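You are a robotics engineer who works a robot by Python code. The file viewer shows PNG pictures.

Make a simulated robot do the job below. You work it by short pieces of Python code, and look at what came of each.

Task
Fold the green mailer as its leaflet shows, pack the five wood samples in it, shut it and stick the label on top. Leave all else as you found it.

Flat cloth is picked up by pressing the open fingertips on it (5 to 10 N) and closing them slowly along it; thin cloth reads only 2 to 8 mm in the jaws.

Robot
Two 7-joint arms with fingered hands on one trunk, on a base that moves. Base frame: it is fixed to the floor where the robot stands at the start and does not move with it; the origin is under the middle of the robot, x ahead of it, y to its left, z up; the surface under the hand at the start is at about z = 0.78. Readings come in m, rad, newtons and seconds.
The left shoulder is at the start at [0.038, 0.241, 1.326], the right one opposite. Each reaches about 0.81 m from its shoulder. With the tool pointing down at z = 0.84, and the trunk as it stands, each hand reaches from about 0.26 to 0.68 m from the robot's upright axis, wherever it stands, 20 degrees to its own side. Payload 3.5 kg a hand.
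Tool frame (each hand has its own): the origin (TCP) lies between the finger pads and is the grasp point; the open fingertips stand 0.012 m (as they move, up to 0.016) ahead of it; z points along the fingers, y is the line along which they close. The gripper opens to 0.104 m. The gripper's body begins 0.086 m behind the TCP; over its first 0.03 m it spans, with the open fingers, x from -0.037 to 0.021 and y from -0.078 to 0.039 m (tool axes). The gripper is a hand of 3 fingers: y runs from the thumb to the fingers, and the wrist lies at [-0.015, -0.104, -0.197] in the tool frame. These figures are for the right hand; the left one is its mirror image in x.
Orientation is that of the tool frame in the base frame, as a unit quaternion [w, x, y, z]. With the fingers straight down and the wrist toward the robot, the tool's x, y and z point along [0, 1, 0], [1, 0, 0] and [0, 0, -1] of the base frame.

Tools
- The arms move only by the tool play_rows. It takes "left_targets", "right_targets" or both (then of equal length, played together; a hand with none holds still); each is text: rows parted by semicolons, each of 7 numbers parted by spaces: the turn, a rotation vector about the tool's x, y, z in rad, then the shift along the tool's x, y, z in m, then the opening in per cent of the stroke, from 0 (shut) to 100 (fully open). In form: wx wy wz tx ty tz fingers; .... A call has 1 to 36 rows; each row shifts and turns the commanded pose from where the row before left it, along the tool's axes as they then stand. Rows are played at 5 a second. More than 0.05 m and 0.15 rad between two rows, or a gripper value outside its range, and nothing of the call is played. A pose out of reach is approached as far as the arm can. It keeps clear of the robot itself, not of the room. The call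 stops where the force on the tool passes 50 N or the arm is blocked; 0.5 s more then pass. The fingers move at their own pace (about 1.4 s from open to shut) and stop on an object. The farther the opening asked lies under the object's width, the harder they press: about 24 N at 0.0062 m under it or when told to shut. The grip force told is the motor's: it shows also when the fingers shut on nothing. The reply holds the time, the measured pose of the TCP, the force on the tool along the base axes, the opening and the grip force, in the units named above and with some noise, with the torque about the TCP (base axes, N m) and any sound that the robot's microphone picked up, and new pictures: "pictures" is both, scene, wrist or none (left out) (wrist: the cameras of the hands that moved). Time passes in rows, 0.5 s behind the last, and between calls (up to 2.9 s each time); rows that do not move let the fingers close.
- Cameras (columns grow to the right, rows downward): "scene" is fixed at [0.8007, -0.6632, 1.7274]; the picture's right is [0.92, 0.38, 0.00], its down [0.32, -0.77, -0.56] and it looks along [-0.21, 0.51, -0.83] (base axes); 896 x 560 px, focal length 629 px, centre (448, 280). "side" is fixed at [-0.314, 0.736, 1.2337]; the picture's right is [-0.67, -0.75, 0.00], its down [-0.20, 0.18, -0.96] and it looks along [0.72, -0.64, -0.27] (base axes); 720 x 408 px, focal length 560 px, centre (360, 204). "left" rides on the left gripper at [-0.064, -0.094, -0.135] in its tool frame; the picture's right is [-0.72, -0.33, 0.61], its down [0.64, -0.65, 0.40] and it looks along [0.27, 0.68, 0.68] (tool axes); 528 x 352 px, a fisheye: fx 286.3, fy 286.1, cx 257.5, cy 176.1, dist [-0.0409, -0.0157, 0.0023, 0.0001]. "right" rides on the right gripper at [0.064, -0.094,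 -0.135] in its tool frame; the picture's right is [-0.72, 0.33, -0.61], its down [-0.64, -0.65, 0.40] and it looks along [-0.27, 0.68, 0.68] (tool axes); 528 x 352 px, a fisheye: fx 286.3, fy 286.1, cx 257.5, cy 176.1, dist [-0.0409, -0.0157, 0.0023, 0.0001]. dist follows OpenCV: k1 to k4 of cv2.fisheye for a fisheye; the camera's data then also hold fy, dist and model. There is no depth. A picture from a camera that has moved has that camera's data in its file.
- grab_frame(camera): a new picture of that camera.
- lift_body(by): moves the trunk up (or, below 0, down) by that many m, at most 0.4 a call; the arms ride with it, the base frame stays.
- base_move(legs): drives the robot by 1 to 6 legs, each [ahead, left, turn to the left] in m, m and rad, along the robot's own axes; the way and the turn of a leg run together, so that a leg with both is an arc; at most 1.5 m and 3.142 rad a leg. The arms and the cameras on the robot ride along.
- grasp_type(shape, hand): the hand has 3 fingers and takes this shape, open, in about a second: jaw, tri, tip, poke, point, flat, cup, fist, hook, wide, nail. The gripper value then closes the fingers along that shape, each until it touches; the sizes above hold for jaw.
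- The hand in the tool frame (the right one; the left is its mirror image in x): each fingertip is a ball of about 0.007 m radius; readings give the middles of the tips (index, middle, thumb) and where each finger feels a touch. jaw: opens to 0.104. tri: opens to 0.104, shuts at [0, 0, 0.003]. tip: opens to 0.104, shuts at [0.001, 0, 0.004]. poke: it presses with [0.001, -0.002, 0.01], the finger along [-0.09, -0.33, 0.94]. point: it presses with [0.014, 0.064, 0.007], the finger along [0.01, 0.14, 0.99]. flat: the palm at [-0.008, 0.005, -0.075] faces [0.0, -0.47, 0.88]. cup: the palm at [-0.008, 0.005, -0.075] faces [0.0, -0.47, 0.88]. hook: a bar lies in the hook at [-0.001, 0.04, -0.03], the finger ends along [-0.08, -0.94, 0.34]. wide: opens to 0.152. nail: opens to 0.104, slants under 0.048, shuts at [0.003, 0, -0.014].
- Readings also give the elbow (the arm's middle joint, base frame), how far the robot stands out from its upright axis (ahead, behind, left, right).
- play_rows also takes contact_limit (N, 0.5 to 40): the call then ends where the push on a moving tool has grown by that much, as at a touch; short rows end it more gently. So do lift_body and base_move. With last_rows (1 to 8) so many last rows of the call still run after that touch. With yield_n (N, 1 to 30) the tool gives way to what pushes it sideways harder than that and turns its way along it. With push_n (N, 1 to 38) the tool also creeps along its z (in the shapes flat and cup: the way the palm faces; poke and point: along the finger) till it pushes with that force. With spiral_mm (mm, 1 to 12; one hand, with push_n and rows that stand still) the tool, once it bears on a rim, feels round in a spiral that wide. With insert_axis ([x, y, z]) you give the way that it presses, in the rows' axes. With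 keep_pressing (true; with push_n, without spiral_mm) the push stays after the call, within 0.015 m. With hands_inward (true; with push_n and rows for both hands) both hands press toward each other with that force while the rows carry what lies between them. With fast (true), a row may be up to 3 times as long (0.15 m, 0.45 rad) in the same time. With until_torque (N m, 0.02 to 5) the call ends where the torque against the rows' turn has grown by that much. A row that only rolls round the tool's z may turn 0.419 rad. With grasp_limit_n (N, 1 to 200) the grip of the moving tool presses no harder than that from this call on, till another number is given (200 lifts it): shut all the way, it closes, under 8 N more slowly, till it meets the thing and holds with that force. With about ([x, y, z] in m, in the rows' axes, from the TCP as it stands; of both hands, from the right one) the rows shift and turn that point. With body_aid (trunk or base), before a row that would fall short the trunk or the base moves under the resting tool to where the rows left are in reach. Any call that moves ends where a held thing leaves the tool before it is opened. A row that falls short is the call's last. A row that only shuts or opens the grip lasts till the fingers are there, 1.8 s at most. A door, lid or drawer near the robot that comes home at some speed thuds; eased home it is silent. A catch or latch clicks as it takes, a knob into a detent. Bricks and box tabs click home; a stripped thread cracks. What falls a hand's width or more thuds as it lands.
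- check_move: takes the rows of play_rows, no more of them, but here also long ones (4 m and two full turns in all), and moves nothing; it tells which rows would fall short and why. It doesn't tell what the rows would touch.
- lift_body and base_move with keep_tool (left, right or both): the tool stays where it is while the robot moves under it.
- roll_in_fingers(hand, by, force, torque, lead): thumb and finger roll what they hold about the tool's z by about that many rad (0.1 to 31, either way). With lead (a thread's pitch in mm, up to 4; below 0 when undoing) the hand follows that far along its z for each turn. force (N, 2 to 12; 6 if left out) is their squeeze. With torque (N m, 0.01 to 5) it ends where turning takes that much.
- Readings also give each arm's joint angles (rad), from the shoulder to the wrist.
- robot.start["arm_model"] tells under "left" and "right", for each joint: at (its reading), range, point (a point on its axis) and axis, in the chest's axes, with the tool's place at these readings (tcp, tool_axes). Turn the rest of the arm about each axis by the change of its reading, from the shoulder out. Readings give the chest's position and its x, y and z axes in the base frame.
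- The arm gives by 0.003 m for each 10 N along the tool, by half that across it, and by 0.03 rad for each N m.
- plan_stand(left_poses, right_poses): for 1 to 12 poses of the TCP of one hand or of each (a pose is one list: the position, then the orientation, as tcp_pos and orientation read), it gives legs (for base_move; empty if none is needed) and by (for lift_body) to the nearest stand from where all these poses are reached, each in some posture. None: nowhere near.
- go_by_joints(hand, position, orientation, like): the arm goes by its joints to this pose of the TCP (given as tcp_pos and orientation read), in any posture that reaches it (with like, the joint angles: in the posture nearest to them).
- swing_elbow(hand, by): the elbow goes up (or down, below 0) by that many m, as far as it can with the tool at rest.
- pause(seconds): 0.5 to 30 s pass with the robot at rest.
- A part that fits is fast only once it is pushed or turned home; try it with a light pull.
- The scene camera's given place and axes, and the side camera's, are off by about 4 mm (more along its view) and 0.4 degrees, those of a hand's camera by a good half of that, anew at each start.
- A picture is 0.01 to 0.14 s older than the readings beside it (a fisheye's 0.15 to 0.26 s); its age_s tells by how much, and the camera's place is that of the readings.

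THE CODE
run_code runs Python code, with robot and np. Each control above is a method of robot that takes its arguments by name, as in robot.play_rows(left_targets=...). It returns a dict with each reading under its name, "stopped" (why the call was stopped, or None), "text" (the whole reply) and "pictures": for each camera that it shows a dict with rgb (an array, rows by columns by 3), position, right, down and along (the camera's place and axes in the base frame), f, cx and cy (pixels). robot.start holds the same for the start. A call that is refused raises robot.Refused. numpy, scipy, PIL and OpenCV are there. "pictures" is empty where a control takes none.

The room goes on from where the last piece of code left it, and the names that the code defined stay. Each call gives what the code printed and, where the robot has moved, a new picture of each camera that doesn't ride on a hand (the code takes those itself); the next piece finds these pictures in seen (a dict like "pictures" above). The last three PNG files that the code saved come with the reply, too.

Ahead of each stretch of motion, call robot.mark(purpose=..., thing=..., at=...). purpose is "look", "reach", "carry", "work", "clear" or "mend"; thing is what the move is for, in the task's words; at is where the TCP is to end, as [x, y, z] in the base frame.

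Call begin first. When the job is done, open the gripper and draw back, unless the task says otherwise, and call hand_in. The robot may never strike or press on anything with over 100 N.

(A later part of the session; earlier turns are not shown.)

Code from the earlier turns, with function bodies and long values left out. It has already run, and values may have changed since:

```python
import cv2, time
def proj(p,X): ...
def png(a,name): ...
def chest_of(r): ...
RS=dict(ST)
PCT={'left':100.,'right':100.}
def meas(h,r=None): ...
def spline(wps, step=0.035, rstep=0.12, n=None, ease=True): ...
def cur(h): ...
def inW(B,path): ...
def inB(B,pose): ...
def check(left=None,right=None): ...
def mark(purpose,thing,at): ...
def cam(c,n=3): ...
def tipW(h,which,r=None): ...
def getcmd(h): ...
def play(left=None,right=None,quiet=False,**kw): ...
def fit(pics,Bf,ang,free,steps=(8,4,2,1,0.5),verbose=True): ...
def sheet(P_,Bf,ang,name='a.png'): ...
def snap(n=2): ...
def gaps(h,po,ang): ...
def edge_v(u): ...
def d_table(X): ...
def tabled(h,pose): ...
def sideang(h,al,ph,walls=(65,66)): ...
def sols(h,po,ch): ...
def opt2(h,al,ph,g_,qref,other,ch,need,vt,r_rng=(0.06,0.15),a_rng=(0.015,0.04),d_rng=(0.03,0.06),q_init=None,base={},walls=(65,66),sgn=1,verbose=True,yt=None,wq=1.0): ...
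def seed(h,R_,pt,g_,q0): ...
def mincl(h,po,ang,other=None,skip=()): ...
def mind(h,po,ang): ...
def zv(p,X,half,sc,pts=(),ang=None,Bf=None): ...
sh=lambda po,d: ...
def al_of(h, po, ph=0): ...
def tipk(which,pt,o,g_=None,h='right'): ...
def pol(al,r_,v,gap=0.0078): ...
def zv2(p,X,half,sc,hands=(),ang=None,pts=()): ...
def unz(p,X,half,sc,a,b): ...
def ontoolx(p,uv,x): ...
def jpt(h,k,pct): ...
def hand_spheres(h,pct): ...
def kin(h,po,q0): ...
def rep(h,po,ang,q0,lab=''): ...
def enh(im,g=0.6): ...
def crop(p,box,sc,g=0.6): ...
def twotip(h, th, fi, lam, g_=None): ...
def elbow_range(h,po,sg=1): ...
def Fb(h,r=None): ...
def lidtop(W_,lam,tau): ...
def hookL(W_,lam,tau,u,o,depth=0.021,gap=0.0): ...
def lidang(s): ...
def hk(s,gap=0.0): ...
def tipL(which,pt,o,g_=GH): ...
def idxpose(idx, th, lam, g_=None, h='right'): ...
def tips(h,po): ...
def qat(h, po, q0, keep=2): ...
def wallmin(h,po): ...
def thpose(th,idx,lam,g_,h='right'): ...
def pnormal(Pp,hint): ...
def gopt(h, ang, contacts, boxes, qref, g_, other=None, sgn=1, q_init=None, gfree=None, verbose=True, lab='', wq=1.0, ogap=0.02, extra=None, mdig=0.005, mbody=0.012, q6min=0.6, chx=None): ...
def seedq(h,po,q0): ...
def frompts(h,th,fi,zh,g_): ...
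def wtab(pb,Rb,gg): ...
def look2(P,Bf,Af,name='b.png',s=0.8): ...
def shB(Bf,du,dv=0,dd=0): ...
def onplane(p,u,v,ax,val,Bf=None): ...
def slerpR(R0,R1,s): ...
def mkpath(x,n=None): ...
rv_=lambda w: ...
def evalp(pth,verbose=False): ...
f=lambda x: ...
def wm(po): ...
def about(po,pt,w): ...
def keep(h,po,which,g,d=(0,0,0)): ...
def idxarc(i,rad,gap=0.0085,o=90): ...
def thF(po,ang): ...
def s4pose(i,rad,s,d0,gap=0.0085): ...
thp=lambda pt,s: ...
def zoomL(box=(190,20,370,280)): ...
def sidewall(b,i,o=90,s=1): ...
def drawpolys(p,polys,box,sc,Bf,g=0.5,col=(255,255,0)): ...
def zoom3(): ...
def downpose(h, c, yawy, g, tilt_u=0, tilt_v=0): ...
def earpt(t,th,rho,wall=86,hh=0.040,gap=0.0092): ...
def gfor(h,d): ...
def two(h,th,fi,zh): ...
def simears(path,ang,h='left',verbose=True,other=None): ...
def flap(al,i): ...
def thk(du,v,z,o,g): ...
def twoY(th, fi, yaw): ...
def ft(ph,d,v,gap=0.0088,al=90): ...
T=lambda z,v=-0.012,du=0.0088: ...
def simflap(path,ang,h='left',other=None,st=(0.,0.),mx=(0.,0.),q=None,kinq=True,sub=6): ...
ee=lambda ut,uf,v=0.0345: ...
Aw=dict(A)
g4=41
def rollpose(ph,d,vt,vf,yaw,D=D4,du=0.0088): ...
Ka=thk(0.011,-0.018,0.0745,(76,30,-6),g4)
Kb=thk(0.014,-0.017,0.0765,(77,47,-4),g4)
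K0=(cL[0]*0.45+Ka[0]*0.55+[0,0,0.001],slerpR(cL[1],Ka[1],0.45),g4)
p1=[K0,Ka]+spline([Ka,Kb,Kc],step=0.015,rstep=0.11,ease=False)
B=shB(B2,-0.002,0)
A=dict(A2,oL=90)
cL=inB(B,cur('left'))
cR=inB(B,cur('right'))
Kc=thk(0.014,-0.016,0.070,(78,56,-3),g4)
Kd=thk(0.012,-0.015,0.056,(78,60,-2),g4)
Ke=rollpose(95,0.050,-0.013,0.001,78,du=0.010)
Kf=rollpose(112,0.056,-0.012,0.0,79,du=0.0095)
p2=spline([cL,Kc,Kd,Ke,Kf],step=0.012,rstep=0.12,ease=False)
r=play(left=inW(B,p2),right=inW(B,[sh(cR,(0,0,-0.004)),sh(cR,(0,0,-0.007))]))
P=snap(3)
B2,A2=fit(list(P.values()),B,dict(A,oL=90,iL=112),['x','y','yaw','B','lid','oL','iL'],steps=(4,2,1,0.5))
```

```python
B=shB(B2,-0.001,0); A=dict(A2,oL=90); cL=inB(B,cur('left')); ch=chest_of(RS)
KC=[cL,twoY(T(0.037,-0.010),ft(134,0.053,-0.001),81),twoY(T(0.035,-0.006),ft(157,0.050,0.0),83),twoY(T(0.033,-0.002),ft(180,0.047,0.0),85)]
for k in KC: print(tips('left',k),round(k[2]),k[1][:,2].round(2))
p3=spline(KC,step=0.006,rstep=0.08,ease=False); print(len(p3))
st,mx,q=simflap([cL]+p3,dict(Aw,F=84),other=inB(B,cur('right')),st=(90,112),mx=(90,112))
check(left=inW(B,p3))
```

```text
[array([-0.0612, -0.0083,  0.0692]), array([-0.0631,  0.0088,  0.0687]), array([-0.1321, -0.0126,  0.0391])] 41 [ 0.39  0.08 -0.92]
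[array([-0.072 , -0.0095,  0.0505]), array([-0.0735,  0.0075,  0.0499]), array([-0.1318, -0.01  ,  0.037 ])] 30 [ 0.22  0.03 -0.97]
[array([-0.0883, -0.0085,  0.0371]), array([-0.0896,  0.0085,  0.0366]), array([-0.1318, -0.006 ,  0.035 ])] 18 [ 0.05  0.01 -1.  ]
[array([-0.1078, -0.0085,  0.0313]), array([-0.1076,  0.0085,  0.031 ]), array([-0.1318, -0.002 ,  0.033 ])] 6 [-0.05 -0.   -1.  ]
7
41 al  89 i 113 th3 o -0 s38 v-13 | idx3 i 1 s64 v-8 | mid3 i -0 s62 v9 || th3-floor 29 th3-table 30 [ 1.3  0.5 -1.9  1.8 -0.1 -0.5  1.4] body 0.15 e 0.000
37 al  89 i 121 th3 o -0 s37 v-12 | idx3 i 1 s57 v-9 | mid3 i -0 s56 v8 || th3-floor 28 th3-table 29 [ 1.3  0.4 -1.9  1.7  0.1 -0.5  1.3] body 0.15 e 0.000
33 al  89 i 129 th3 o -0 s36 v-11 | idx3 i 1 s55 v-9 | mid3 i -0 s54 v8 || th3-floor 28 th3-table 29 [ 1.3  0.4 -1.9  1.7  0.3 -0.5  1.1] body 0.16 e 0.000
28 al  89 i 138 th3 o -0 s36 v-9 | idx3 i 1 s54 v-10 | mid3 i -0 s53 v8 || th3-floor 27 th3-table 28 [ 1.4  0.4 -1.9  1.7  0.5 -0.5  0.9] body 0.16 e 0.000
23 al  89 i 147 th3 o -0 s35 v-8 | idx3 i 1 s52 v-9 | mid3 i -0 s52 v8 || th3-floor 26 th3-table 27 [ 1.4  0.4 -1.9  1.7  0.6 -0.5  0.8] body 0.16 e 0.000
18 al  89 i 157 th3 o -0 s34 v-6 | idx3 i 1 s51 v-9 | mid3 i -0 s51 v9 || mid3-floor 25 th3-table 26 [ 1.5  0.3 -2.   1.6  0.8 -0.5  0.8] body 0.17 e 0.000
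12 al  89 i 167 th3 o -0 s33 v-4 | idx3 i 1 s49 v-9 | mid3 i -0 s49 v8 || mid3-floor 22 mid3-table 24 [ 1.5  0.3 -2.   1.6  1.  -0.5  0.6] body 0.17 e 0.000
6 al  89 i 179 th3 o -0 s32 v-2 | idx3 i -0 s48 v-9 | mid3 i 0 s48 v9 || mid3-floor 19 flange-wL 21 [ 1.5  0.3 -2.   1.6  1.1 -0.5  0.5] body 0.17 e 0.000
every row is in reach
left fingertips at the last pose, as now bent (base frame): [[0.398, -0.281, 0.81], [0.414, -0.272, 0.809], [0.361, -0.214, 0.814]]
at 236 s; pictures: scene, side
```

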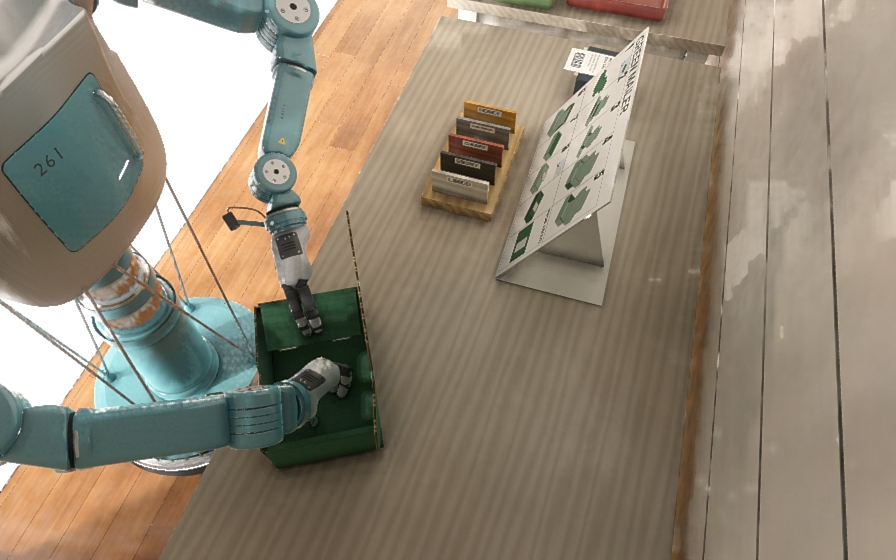

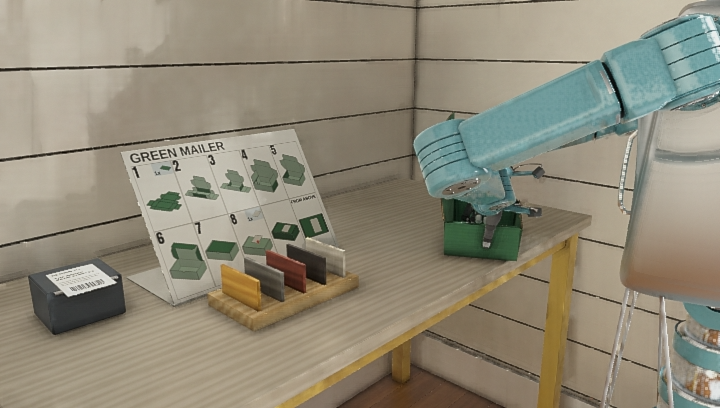

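```python
KC=[cL,twoY(T(0.036,-0.010),ft(134,0.052,-0.001),81),twoY(T(0.033,-0.006),ft(157,0.048,0.0),83),twoY(T(0.031,-0.002),ft(180,0.0455,0.0),85)]
p3=spline(KC,step=0.006,rstep=0.08,ease=False); p3=p3+[(p3[-1][0],p3[-1][1],0.0)]
mark('work','left inner wall of the mailer',B.W(p3[-1][0]))
r=play(left=inW(B,p3))
print(Fb('left'),Fb('right'),r['left_fingertips'])
P=snap(3)
B2,A2=fit(list(P.values()),B,dict(A,oL=90,iL=175),['x','y','yaw','B','lid','oL','iL'],steps=(4,2,1,0.5))
sheet(P,B2,A2)
for h in ('left','right'): print(h,[B2.B(tipW(h,k)).round(4) for k in ('idx','mid','th')])
```

```text
t 238.6 stopped: None
  left p [ 0.3846 -0.2464  0.8146] dcmd mm [ 2.2 -0.3 -0.6] drot [-0.001  0.002  0.004] F [3.1, -5.0, -0.2] T [-0.05, -0.03, 0.04] w 0.0244 16.7
     q [1.635, 0.271, -2.248, 1.618, 0.562, -0.269, 1.11] elbow [0.2451, 0.0614, 1.1803] wall 0.91
  right p [ 0.4767 -0.3792  0.7949] dcmd mm [2.3 1.7 8.2] drot [-0.01   0.     0.002] F [-1.1, 1.3, 16.9] T [-0.5, 0.15, -0.04] w 0.0473 0.1
     q [1.155, 0.592, -1.395, 1.145, -1.353, 0.859, 2.084] elbow [0.251, -0.6281, 1.081] wall 0.22
  * left_touch : [[-0.0074, 0.0159, 0.0044], [0.0111, 0.0153, 0.0038], [-0.0008, -0.0058, 0.001]]
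     rel [array([-1.6, -4.5,  0.5]), array([ 0.3, -5.2,  0.1]), array([0.6, 4.5, 0.5])]
  * right_touch : [[0.0106, 0.0315, 0.0117], [-0.0066, 0.0295, 0.0116], [0.004, -0.0348, 0.0117]]
     rel [array([4.8, 1.5, 8. ]), array([ 4.7, -0.9,  7.4]), array([ 3.6, -4. ,  8.7])]
[ 5.9 -0.2 -0.2] [-1.7 -0.2 16.9] [[-0.0058, 0.0204, 0.0039], [0.0108, 0.0205, 0.0037], [-0.0014, -0.0103, 0.0005]]
fit [ 0.4512 -0.3449] 33.6 shift mm 1.0 0.5 {'B': 88.0, 'wR': 5.0, 'F': 84, 'eFR': 92, 'eBR': 91, 'oR': 90, 'iR': 180, 'lid': 0.2, 'tuck': -1.5, 'wL': 2, 'eBL': 90, 'eFL': 90, 'oL': 92.5, 'iL': 175} cost 4922
left [array([-0.0983, -0.0069,  0.0329]), array([-0.0981,  0.0097,  0.0333]), array([-0.1291, -0.0023,  0.0334])]
right [array([0.0163, 0.0177, 0.0114]), array([0.0273, 0.0308, 0.0111]), array([ 0.0656, -0.0184,  0.0122])]
at 240 s; pictures: scene, side, a.png
```

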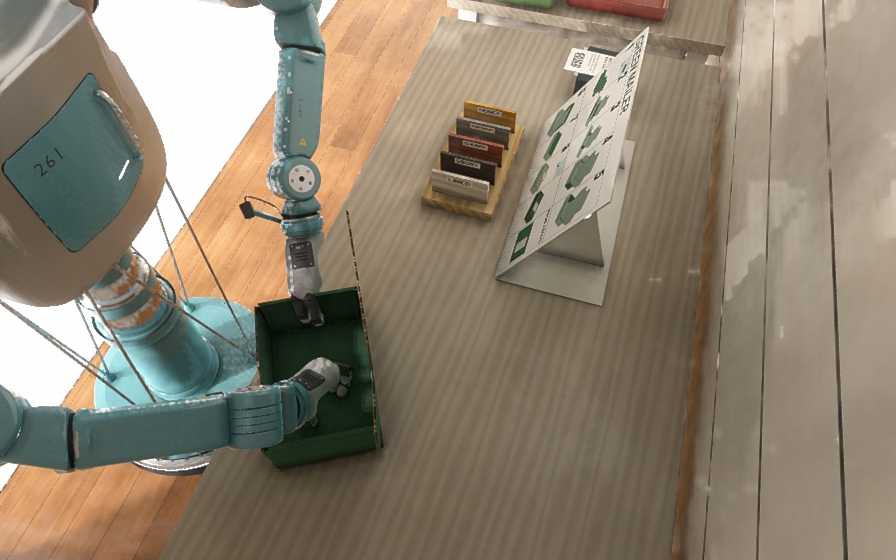

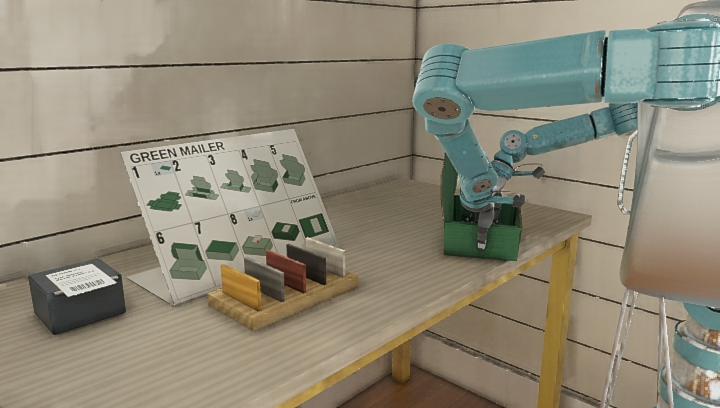

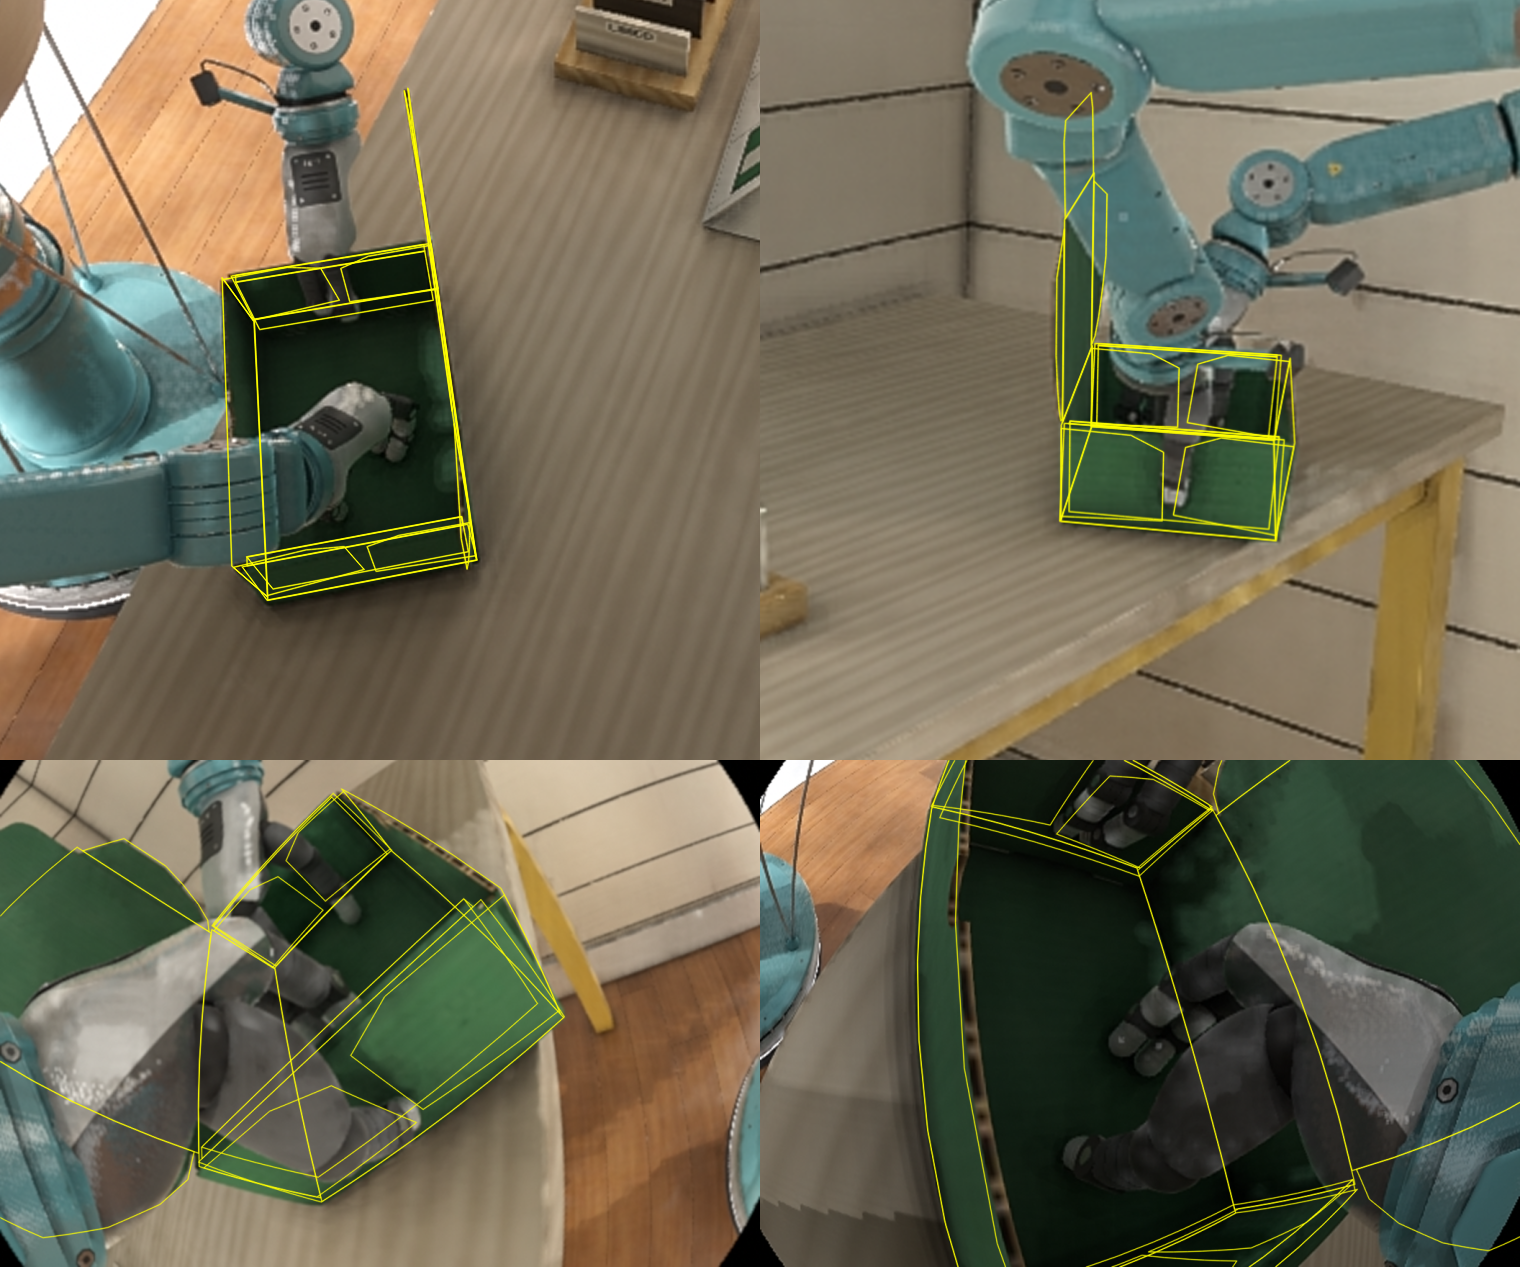

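```python
def tipsnow(h):
    key=h+' fingertips at the last pose, as now bent (base frame)'
    return np.array(robot.check_move(**{h+'_targets':'0 0 0 0 0 0 %.1f'%PCT[h]})[key])
print([B2.B(t).round(4) for t in tipsnow('left')])
g=robot.grab_frame(camera='right'); print({k:v for k,v in g.items() if k not in ('pictures','text')})
Pr=cam('right',8); Ps=cam('scene',6); Pl=cam('left',6)
a=drawpolys(Pr,[],(110,0,350,110),6,B,g=0.4); u,v=proj(Ps,B.W([-0.11,0,0.04])).astype(int); b=drawpolys(Ps,[],(u-65,v-30,u+55,v+25),12,B,g=0.45)
png(np.concatenate([a,b],0),'a.png')
```

```text
[array([-0.1085, -0.0099,  0.0333]), array([-0.1071,  0.0084,  0.0353]), array([-0.1271, -0.0035,  0.0353])]
{'stopped': None, 'taken': ''}
at 240 s; pictures: scene, side, a.png
```

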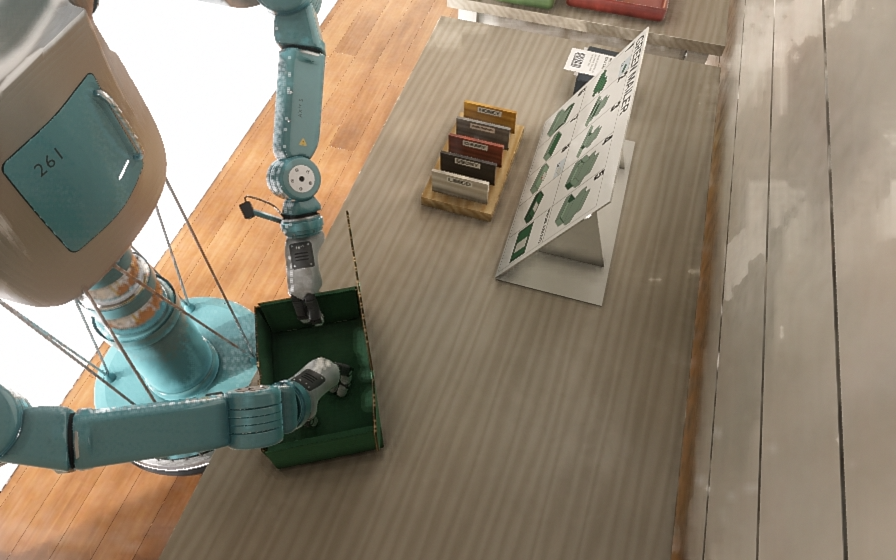

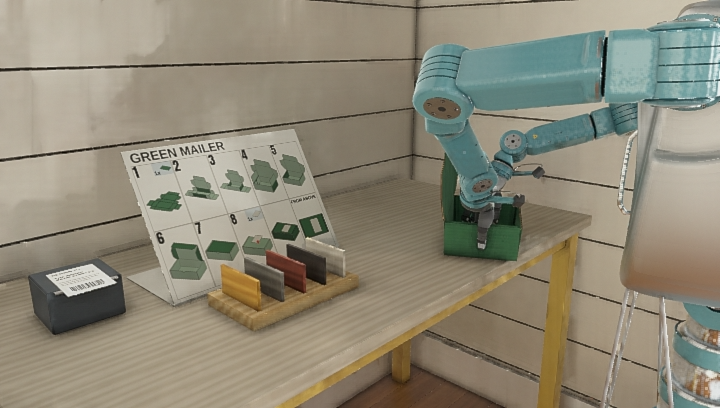

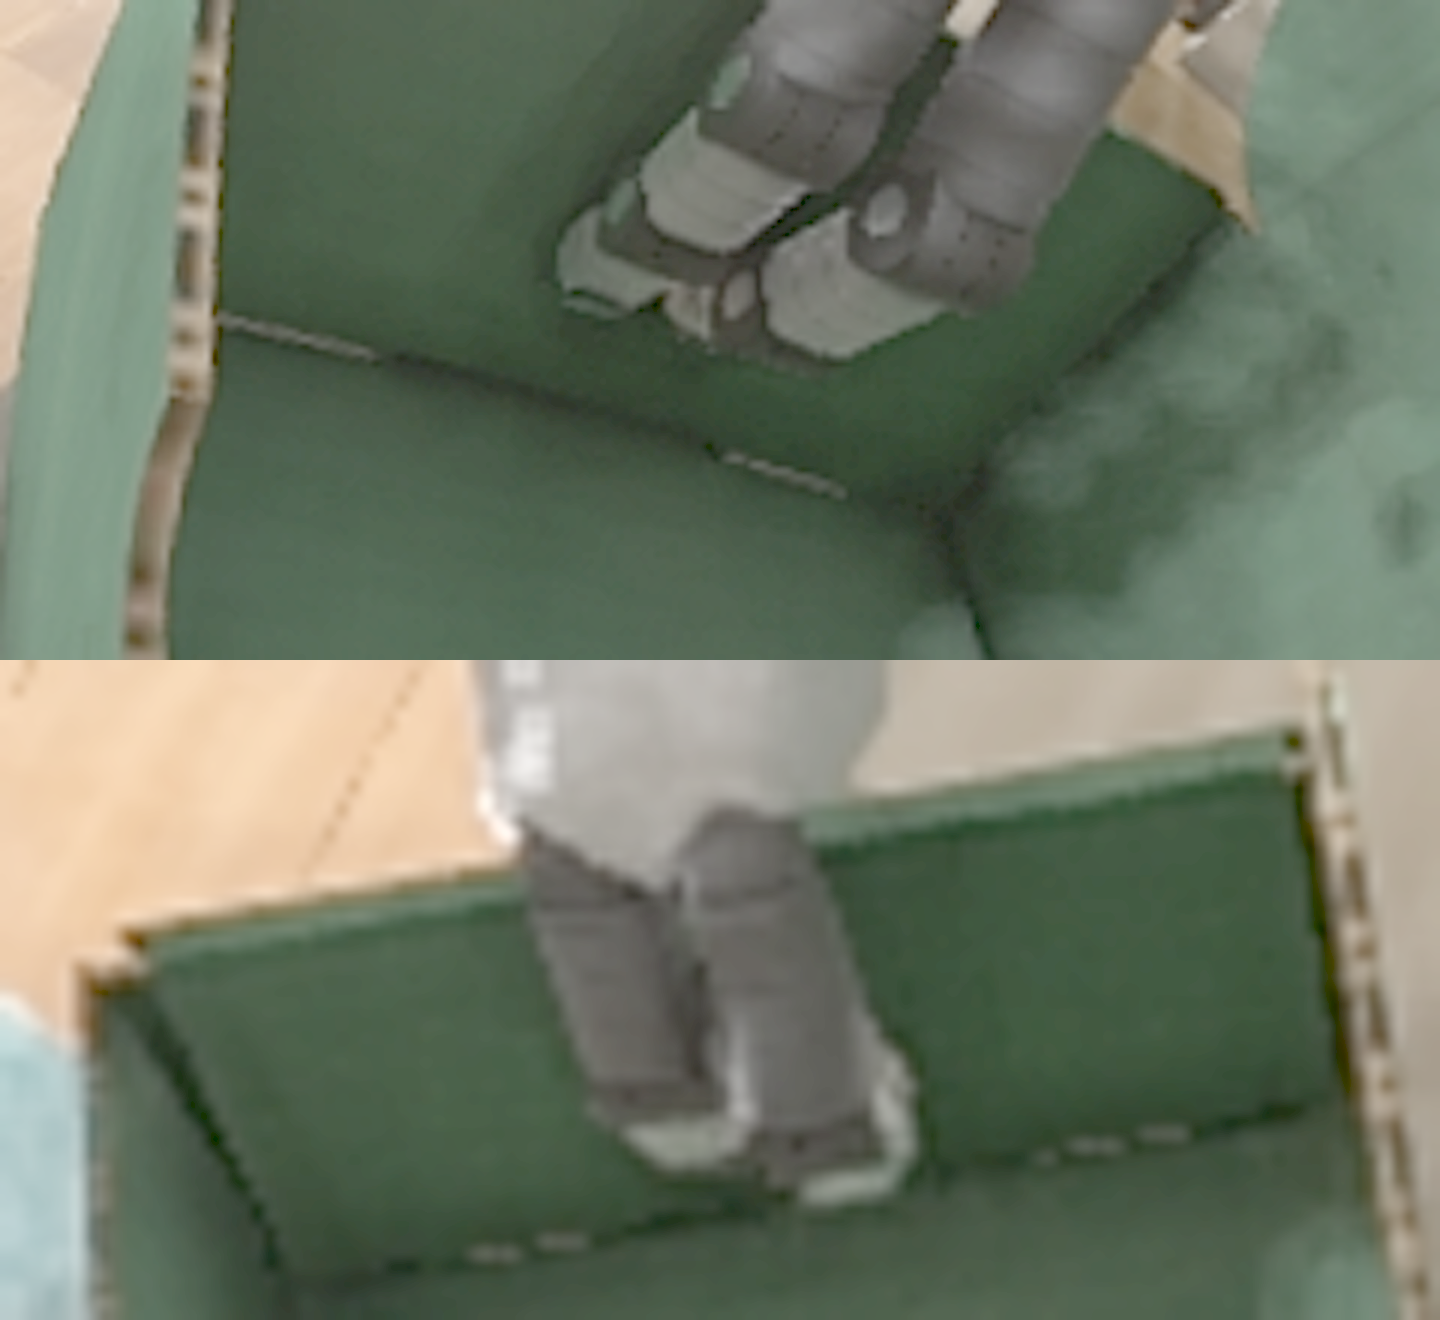

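```python
cL=inB(B,cur('left'))
pl=[sh(cL,(0,0,z)) for z in (-0.003,-0.006,-0.009,-0.012)]
mark('work','left inner wall of the mailer',B.W(pl[-1][0]))
r=play(left=inW(B,pl))
print(Fb('left'),Fb('right'),r['left_fingertips'])
for h in ('left','right'): print(h,[B.B(tipW(h,k)).round(4) for k in ('idx','mid','th')])
def zoomR():
    Pr=cam('right',8); Ps=cam('scene',6)
    a=drawpolys(Pr,[],(110,0,350,110),6,B,g=0.4); u,v=proj(Ps,B.W([-0.11,0,0.04])).astype(int); b=drawpolys(Ps,[],(u-65,v-30,u+55,v+25),12,B,g=0.45)
    png(np.concatenate([a,b],0),'a.png')
zoomR()
```

```text
t 240.7 stopped: None
  left p [ 0.3833 -0.2453  0.8123] dcmd mm [0.9 0.8 9.1] drot [-0.007 -0.002  0.004] F [-6.1, 7.4, 22.7] T [-0.01, 0.02, 0.01] w 0.0126 24.2
     q [1.618, 0.279, -2.238, 1.609, 0.55, -0.265, 1.107] elbow [0.2432, 0.0624, 1.1737] wall 0.91
  right p [ 0.475  -0.3792  0.795 ] dcmd mm [0.6 1.7 8.3] drot [-0.004 -0.004  0.   ] F [-0.6, -0.6, 13.8] T [-0.28, 0.12, -0.11] w 0.0473 0.0
     q [1.148, 0.592, -1.388, 1.14, -1.346, 0.855, 2.072] elbow [0.2514, -0.627, 1.0822] wall 0.23
  * left_touch : [[-0.0067, 0.006, 0.0032], [0.0099, 0.0062, 0.0012], [-0.0013, -0.0025, 0.0006]]
     rel [array([-0.6, -4.4,  0. ]), array([-0.7, -3.8, -0.7]), array([-0.2,  5.5,  0.4])]
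  * right_touch : [[0.0105, 0.0314, 0.0118], None, [0.003, -0.0353, 0.0124]]
     rel [array([4.7, 1.4, 8.1]), None, array([ 3.5, -4. ,  9.8])]
[-9.5 -1.  22.7] [ 0.2 -0.8 13.8] [[-0.0061, 0.0104, 0.0032], [0.0106, 0.01, 0.0019], [-0.0011, -0.008, 0.0002]]
left [array([-0.1089, -0.0073,  0.0304]), array([-0.1093,  0.0094,  0.0318]), array([-0.1275, -0.0022,  0.0316])]
right [array([0.0164, 0.0169, 0.0117]), array([0.0274, 0.03  , 0.0114]), array([ 0.0666, -0.0189,  0.0125])]
at 241 s; pictures: scene, side, a.png
```

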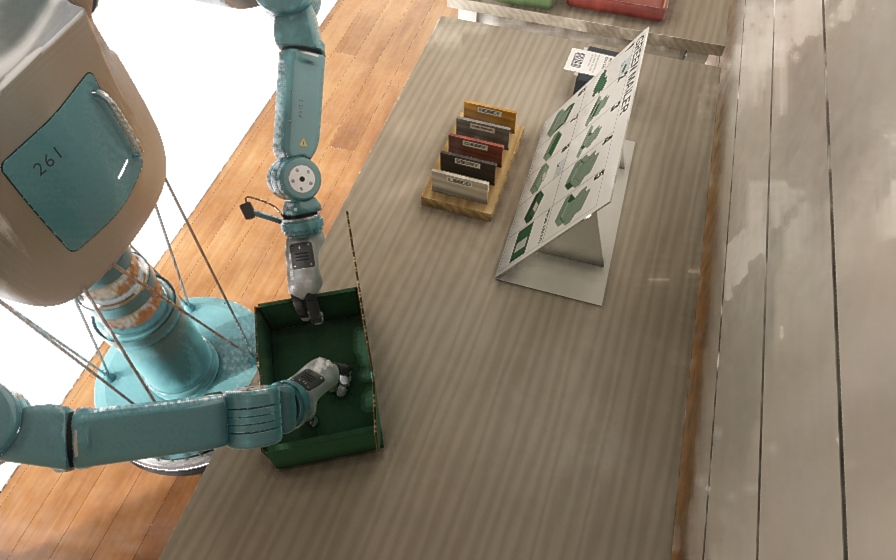

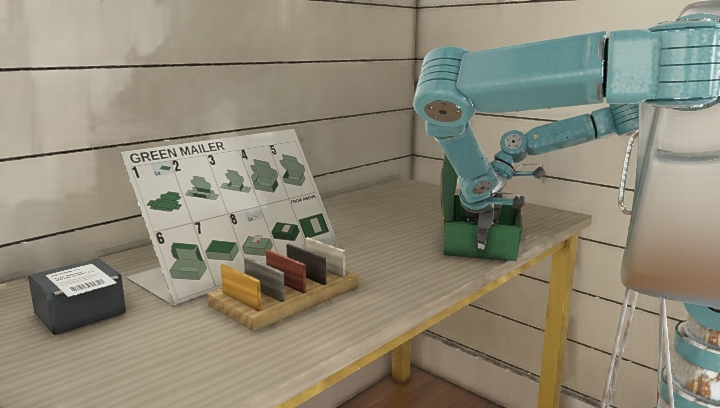

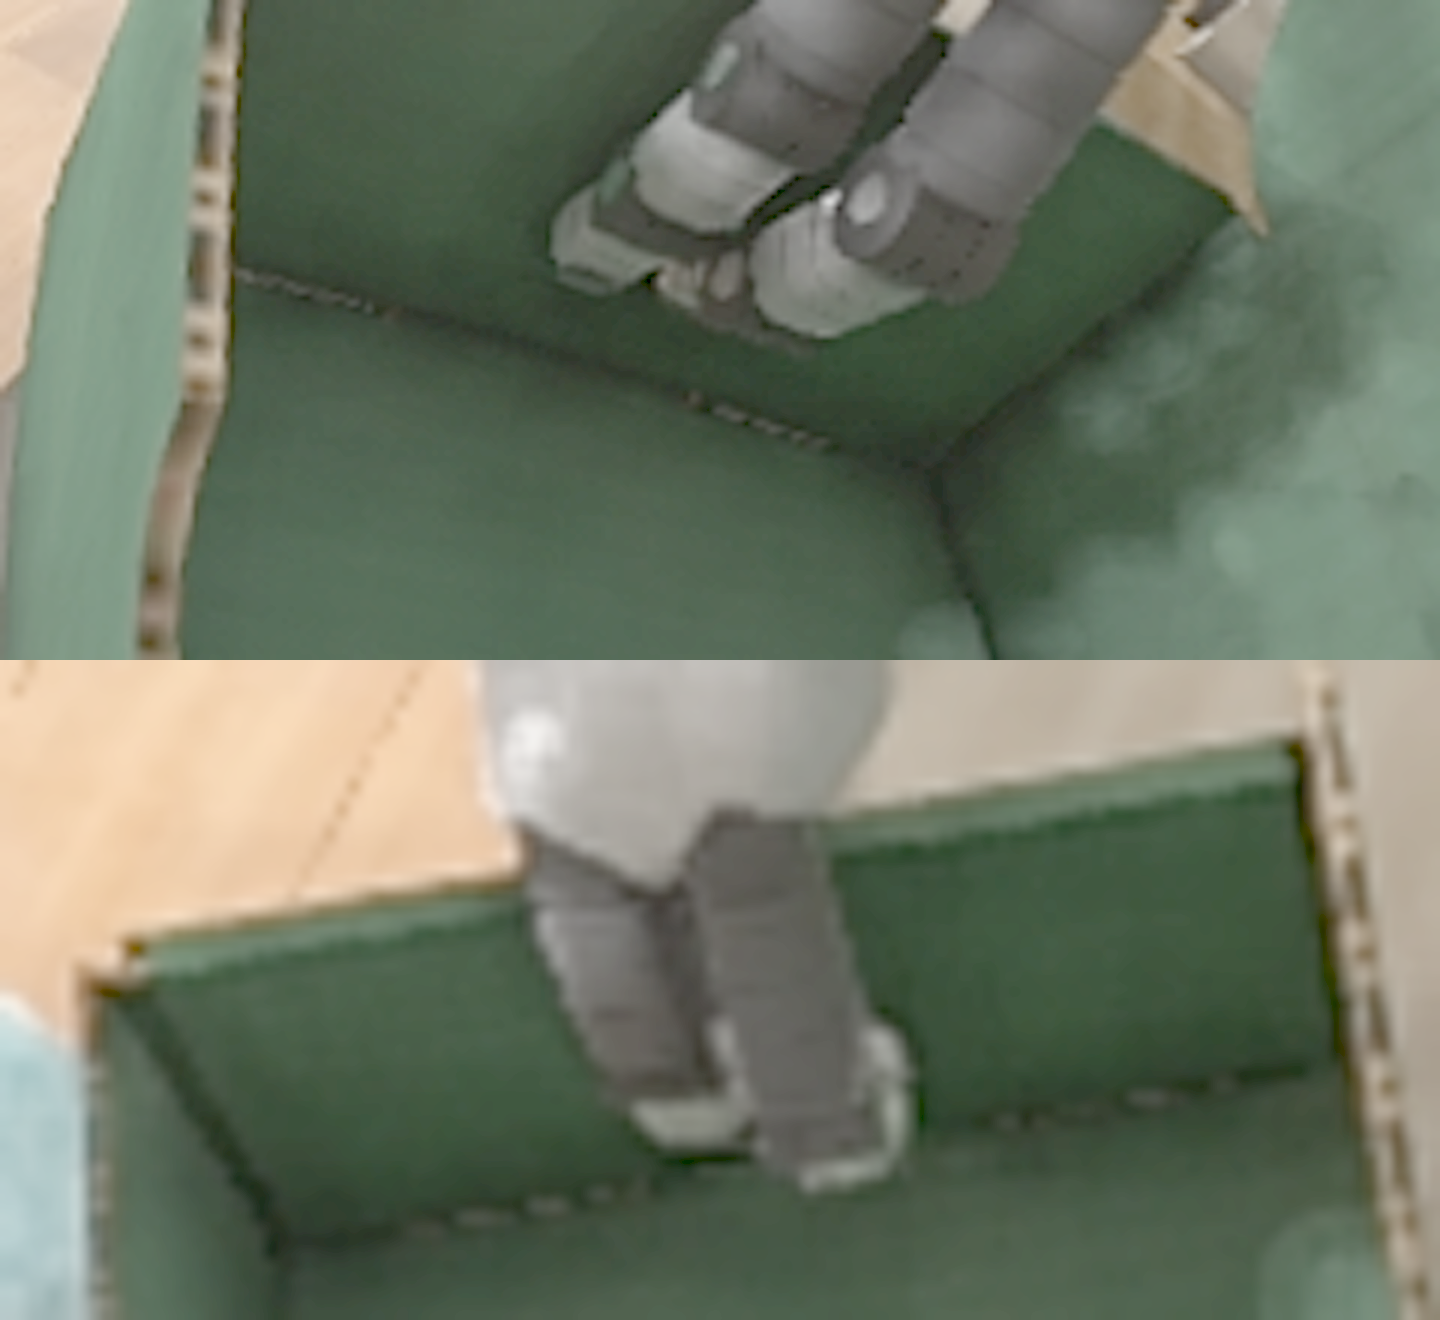

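```python
cL=inB(B,cur('left'))
pl=[sh(cL,d) for d in ((-0.002,0,-0.002),(-0.0035,0,-0.004),(-0.004,0,-0.006),(-0.004,0,-0.0075))]
r=play(left=inW(B,pl))
print(Fb('left'),Fb('right'),r['left_fingertips'])
for h in ('left','right'): print(h,[B.B(tipW(h,k)).round(4) for k in ('idx','mid','th')])
zoomR()
```

```text
t 242.2 stopped: None
  left p [ 0.3828 -0.2463  0.8089] dcmd mm [ 2.7 -3.5 13.2] drot [-0.011 -0.008 -0.   ] F [-2.6, 3.0, 28.9] T [-0.06, 0.0, -0.03] w 0.0126 24.3
     q [1.599, 0.29, -2.224, 1.609, 0.527, -0.271, 1.098] elbow [0.2416, 0.0644, 1.1688] wall 0.91
  right p [ 0.4745 -0.3791  0.7952] dcmd mm [0.1 1.8 8.5] drot [-0.006 -0.004 -0.002] F [-0.2, 1.3, 13.9] T [-0.47, 0.1, 0.01] w 0.0473 0.1
     q [1.15, 0.593, -1.391, 1.147, -1.353, 0.853, 2.08] elbow [0.2514, -0.627, 1.0822] wall 0.23
  * left_touch : [[-0.0056, 0.0072, 0.0028], [0.01, 0.0074, 0.0021], [-0.0011, -0.0033, 0.0014]]
     rel [array([-0.8, -3.5, -0.9]), array([-1. , -3.9,  0.3]), array([0. , 4.1, 0.9])]
  * right_touch : [None, None, [0.0027, -0.0354, 0.0119]]
     rel [None, None, array([ 3.2, -4.1,  9.3])]
  * heard : click, click
[-3.9 -0.5 28.9] [-1.2  0.6 13.9] [[-0.0048, 0.0107, 0.0037], [0.011, 0.0113, 0.0018], [-0.0011, -0.0074, 0.0005]]
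left [array([-0.108 , -0.007 ,  0.0266]), array([-0.1075,  0.0087,  0.0287]), array([-0.1263, -0.0032,  0.0279])]
right [array([0.0147, 0.0175, 0.0111]), array([0.0271, 0.0297, 0.0116]), array([ 0.0662, -0.0193,  0.0128])]
at 242 s; pictures: scene, side, a.png
```

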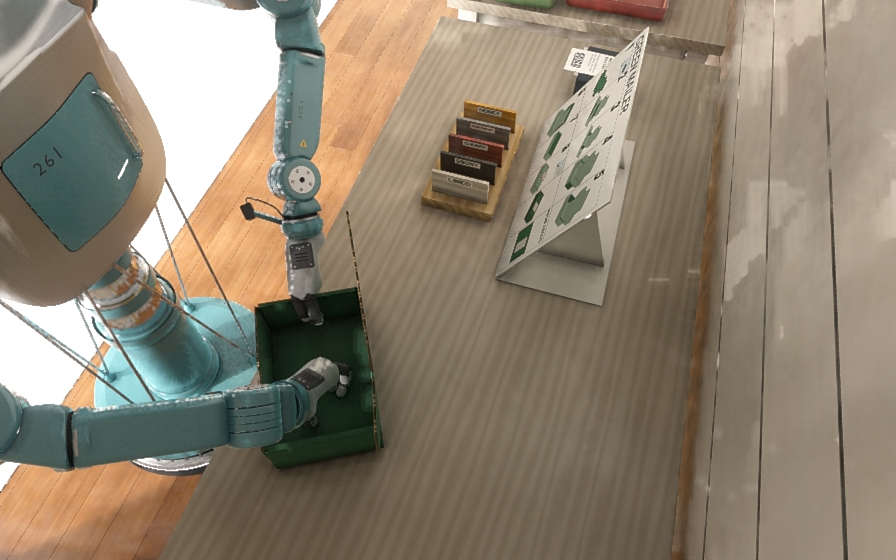

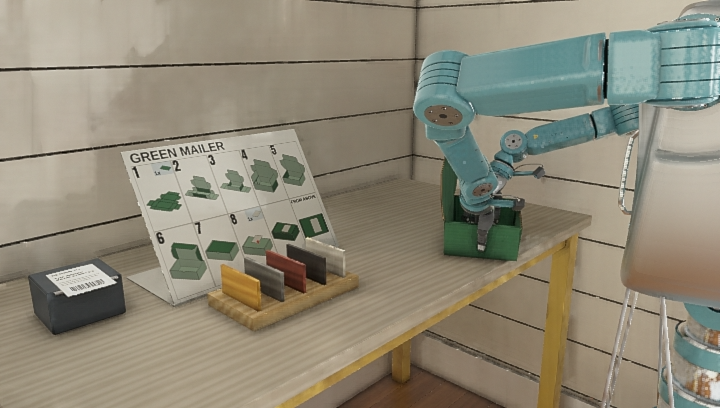

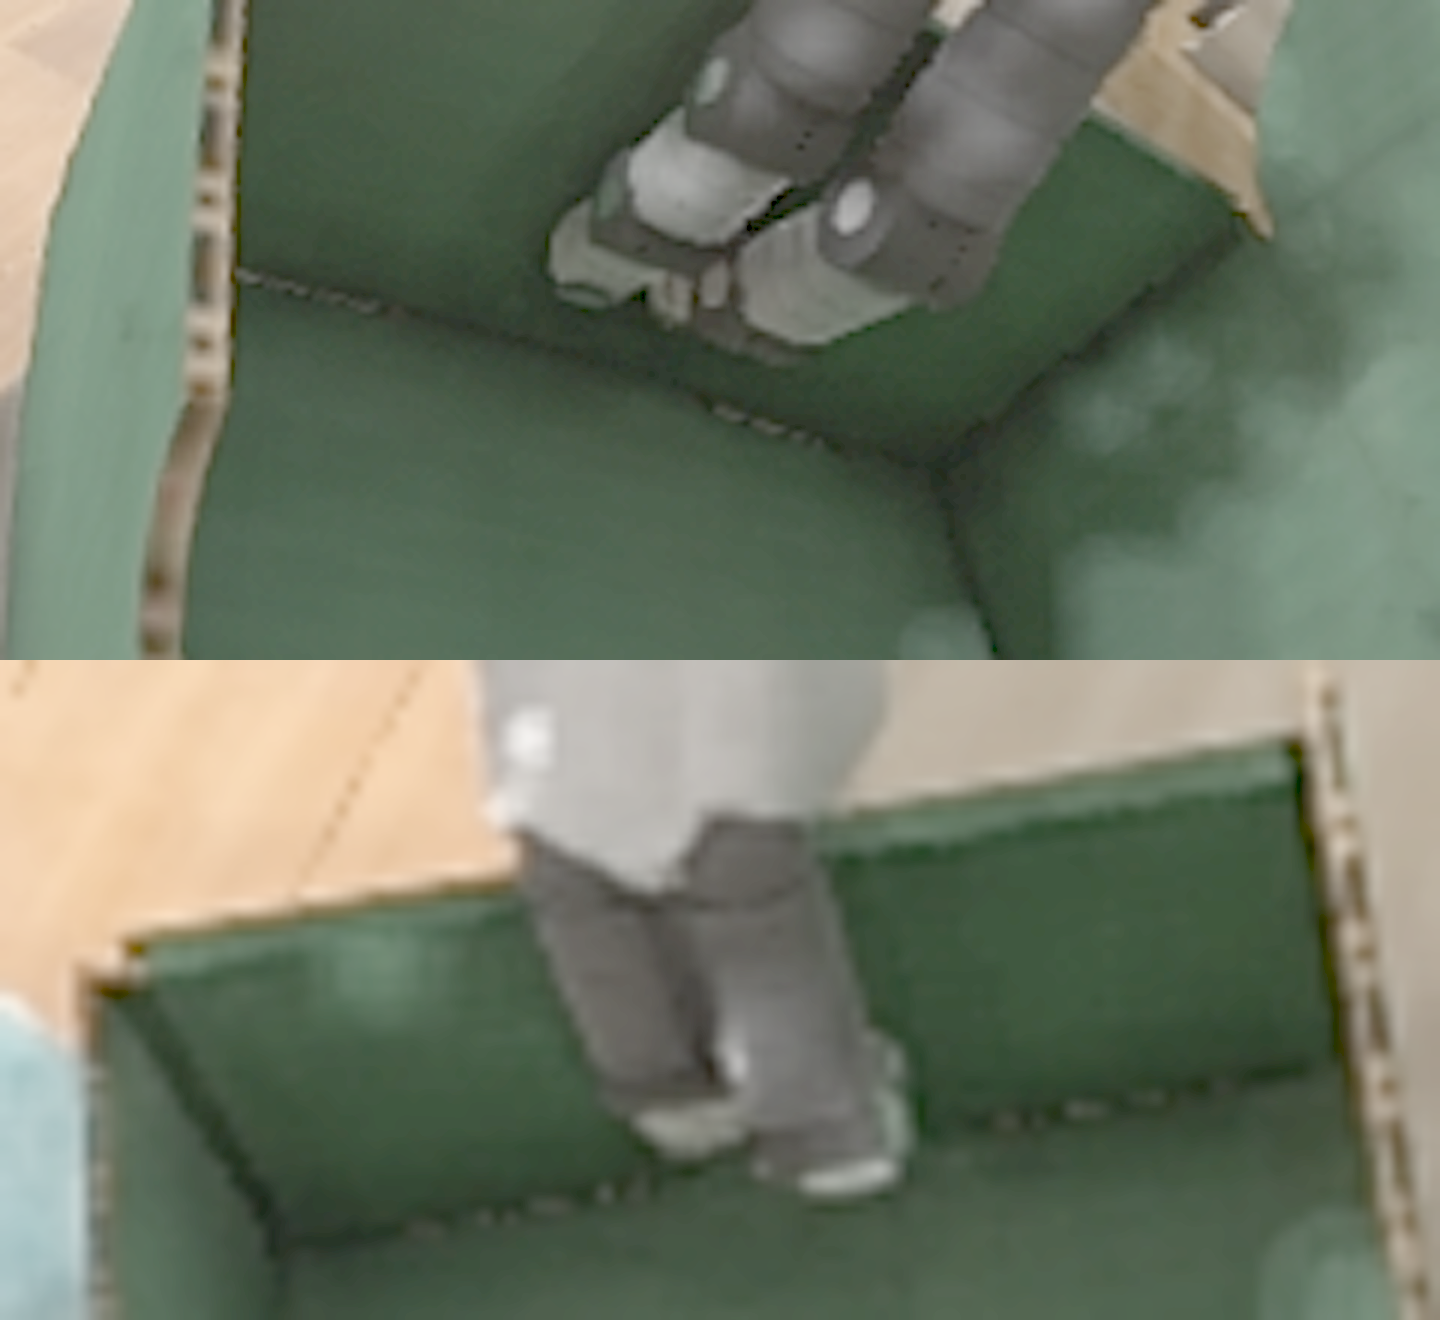

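```python
Ps=cam('scene',10); Pd=cam('side',10)
def grid(p,box,sc,g=0.7,step=10):
    im=np.ascontiguousarray(enh(cv2.resize(p['rgb'][box[1]:box[3],box[0]:box[2]],None,fx=sc,fy=sc,interpolation=cv2.INTER_CUBIC),g))
    for x in range(-(-box[0]//step)*step,box[2],step):
        X=int((x-box[0]+0.5)*sc); cv2.line(im,(X,0),(X,8),(255,0,0),1); cv2.putText(im,str(x),(X-12,20),cv2.FONT_HERSHEY_SIMPLEX,0.4,(255,0,0),1)
    for y in range(-(-box[1]//step)*step,box[3],step):
        Y=int((y-box[1]+0.5)*sc); cv2.line(im,(0,Y),(8,Y),(255,0,0),1); cv2.putText(im,str(y),(10,Y+4),cv2.FONT_HERSHEY_SIMPLEX,0.4,(255,0,0),1)
    return im
png(grid(Ps,(410,90,535,225),9),'a.png'); png(grid(Pd,(195,225,370,340),9),'b.png')
png(np.concatenate([grid(Ps,(550,30,630,110),9),grid(Pd,(20,250,135,340),8)],1),'c.png')
```

```text
at 242 s; pictures: a.png, b.png, c.png
```

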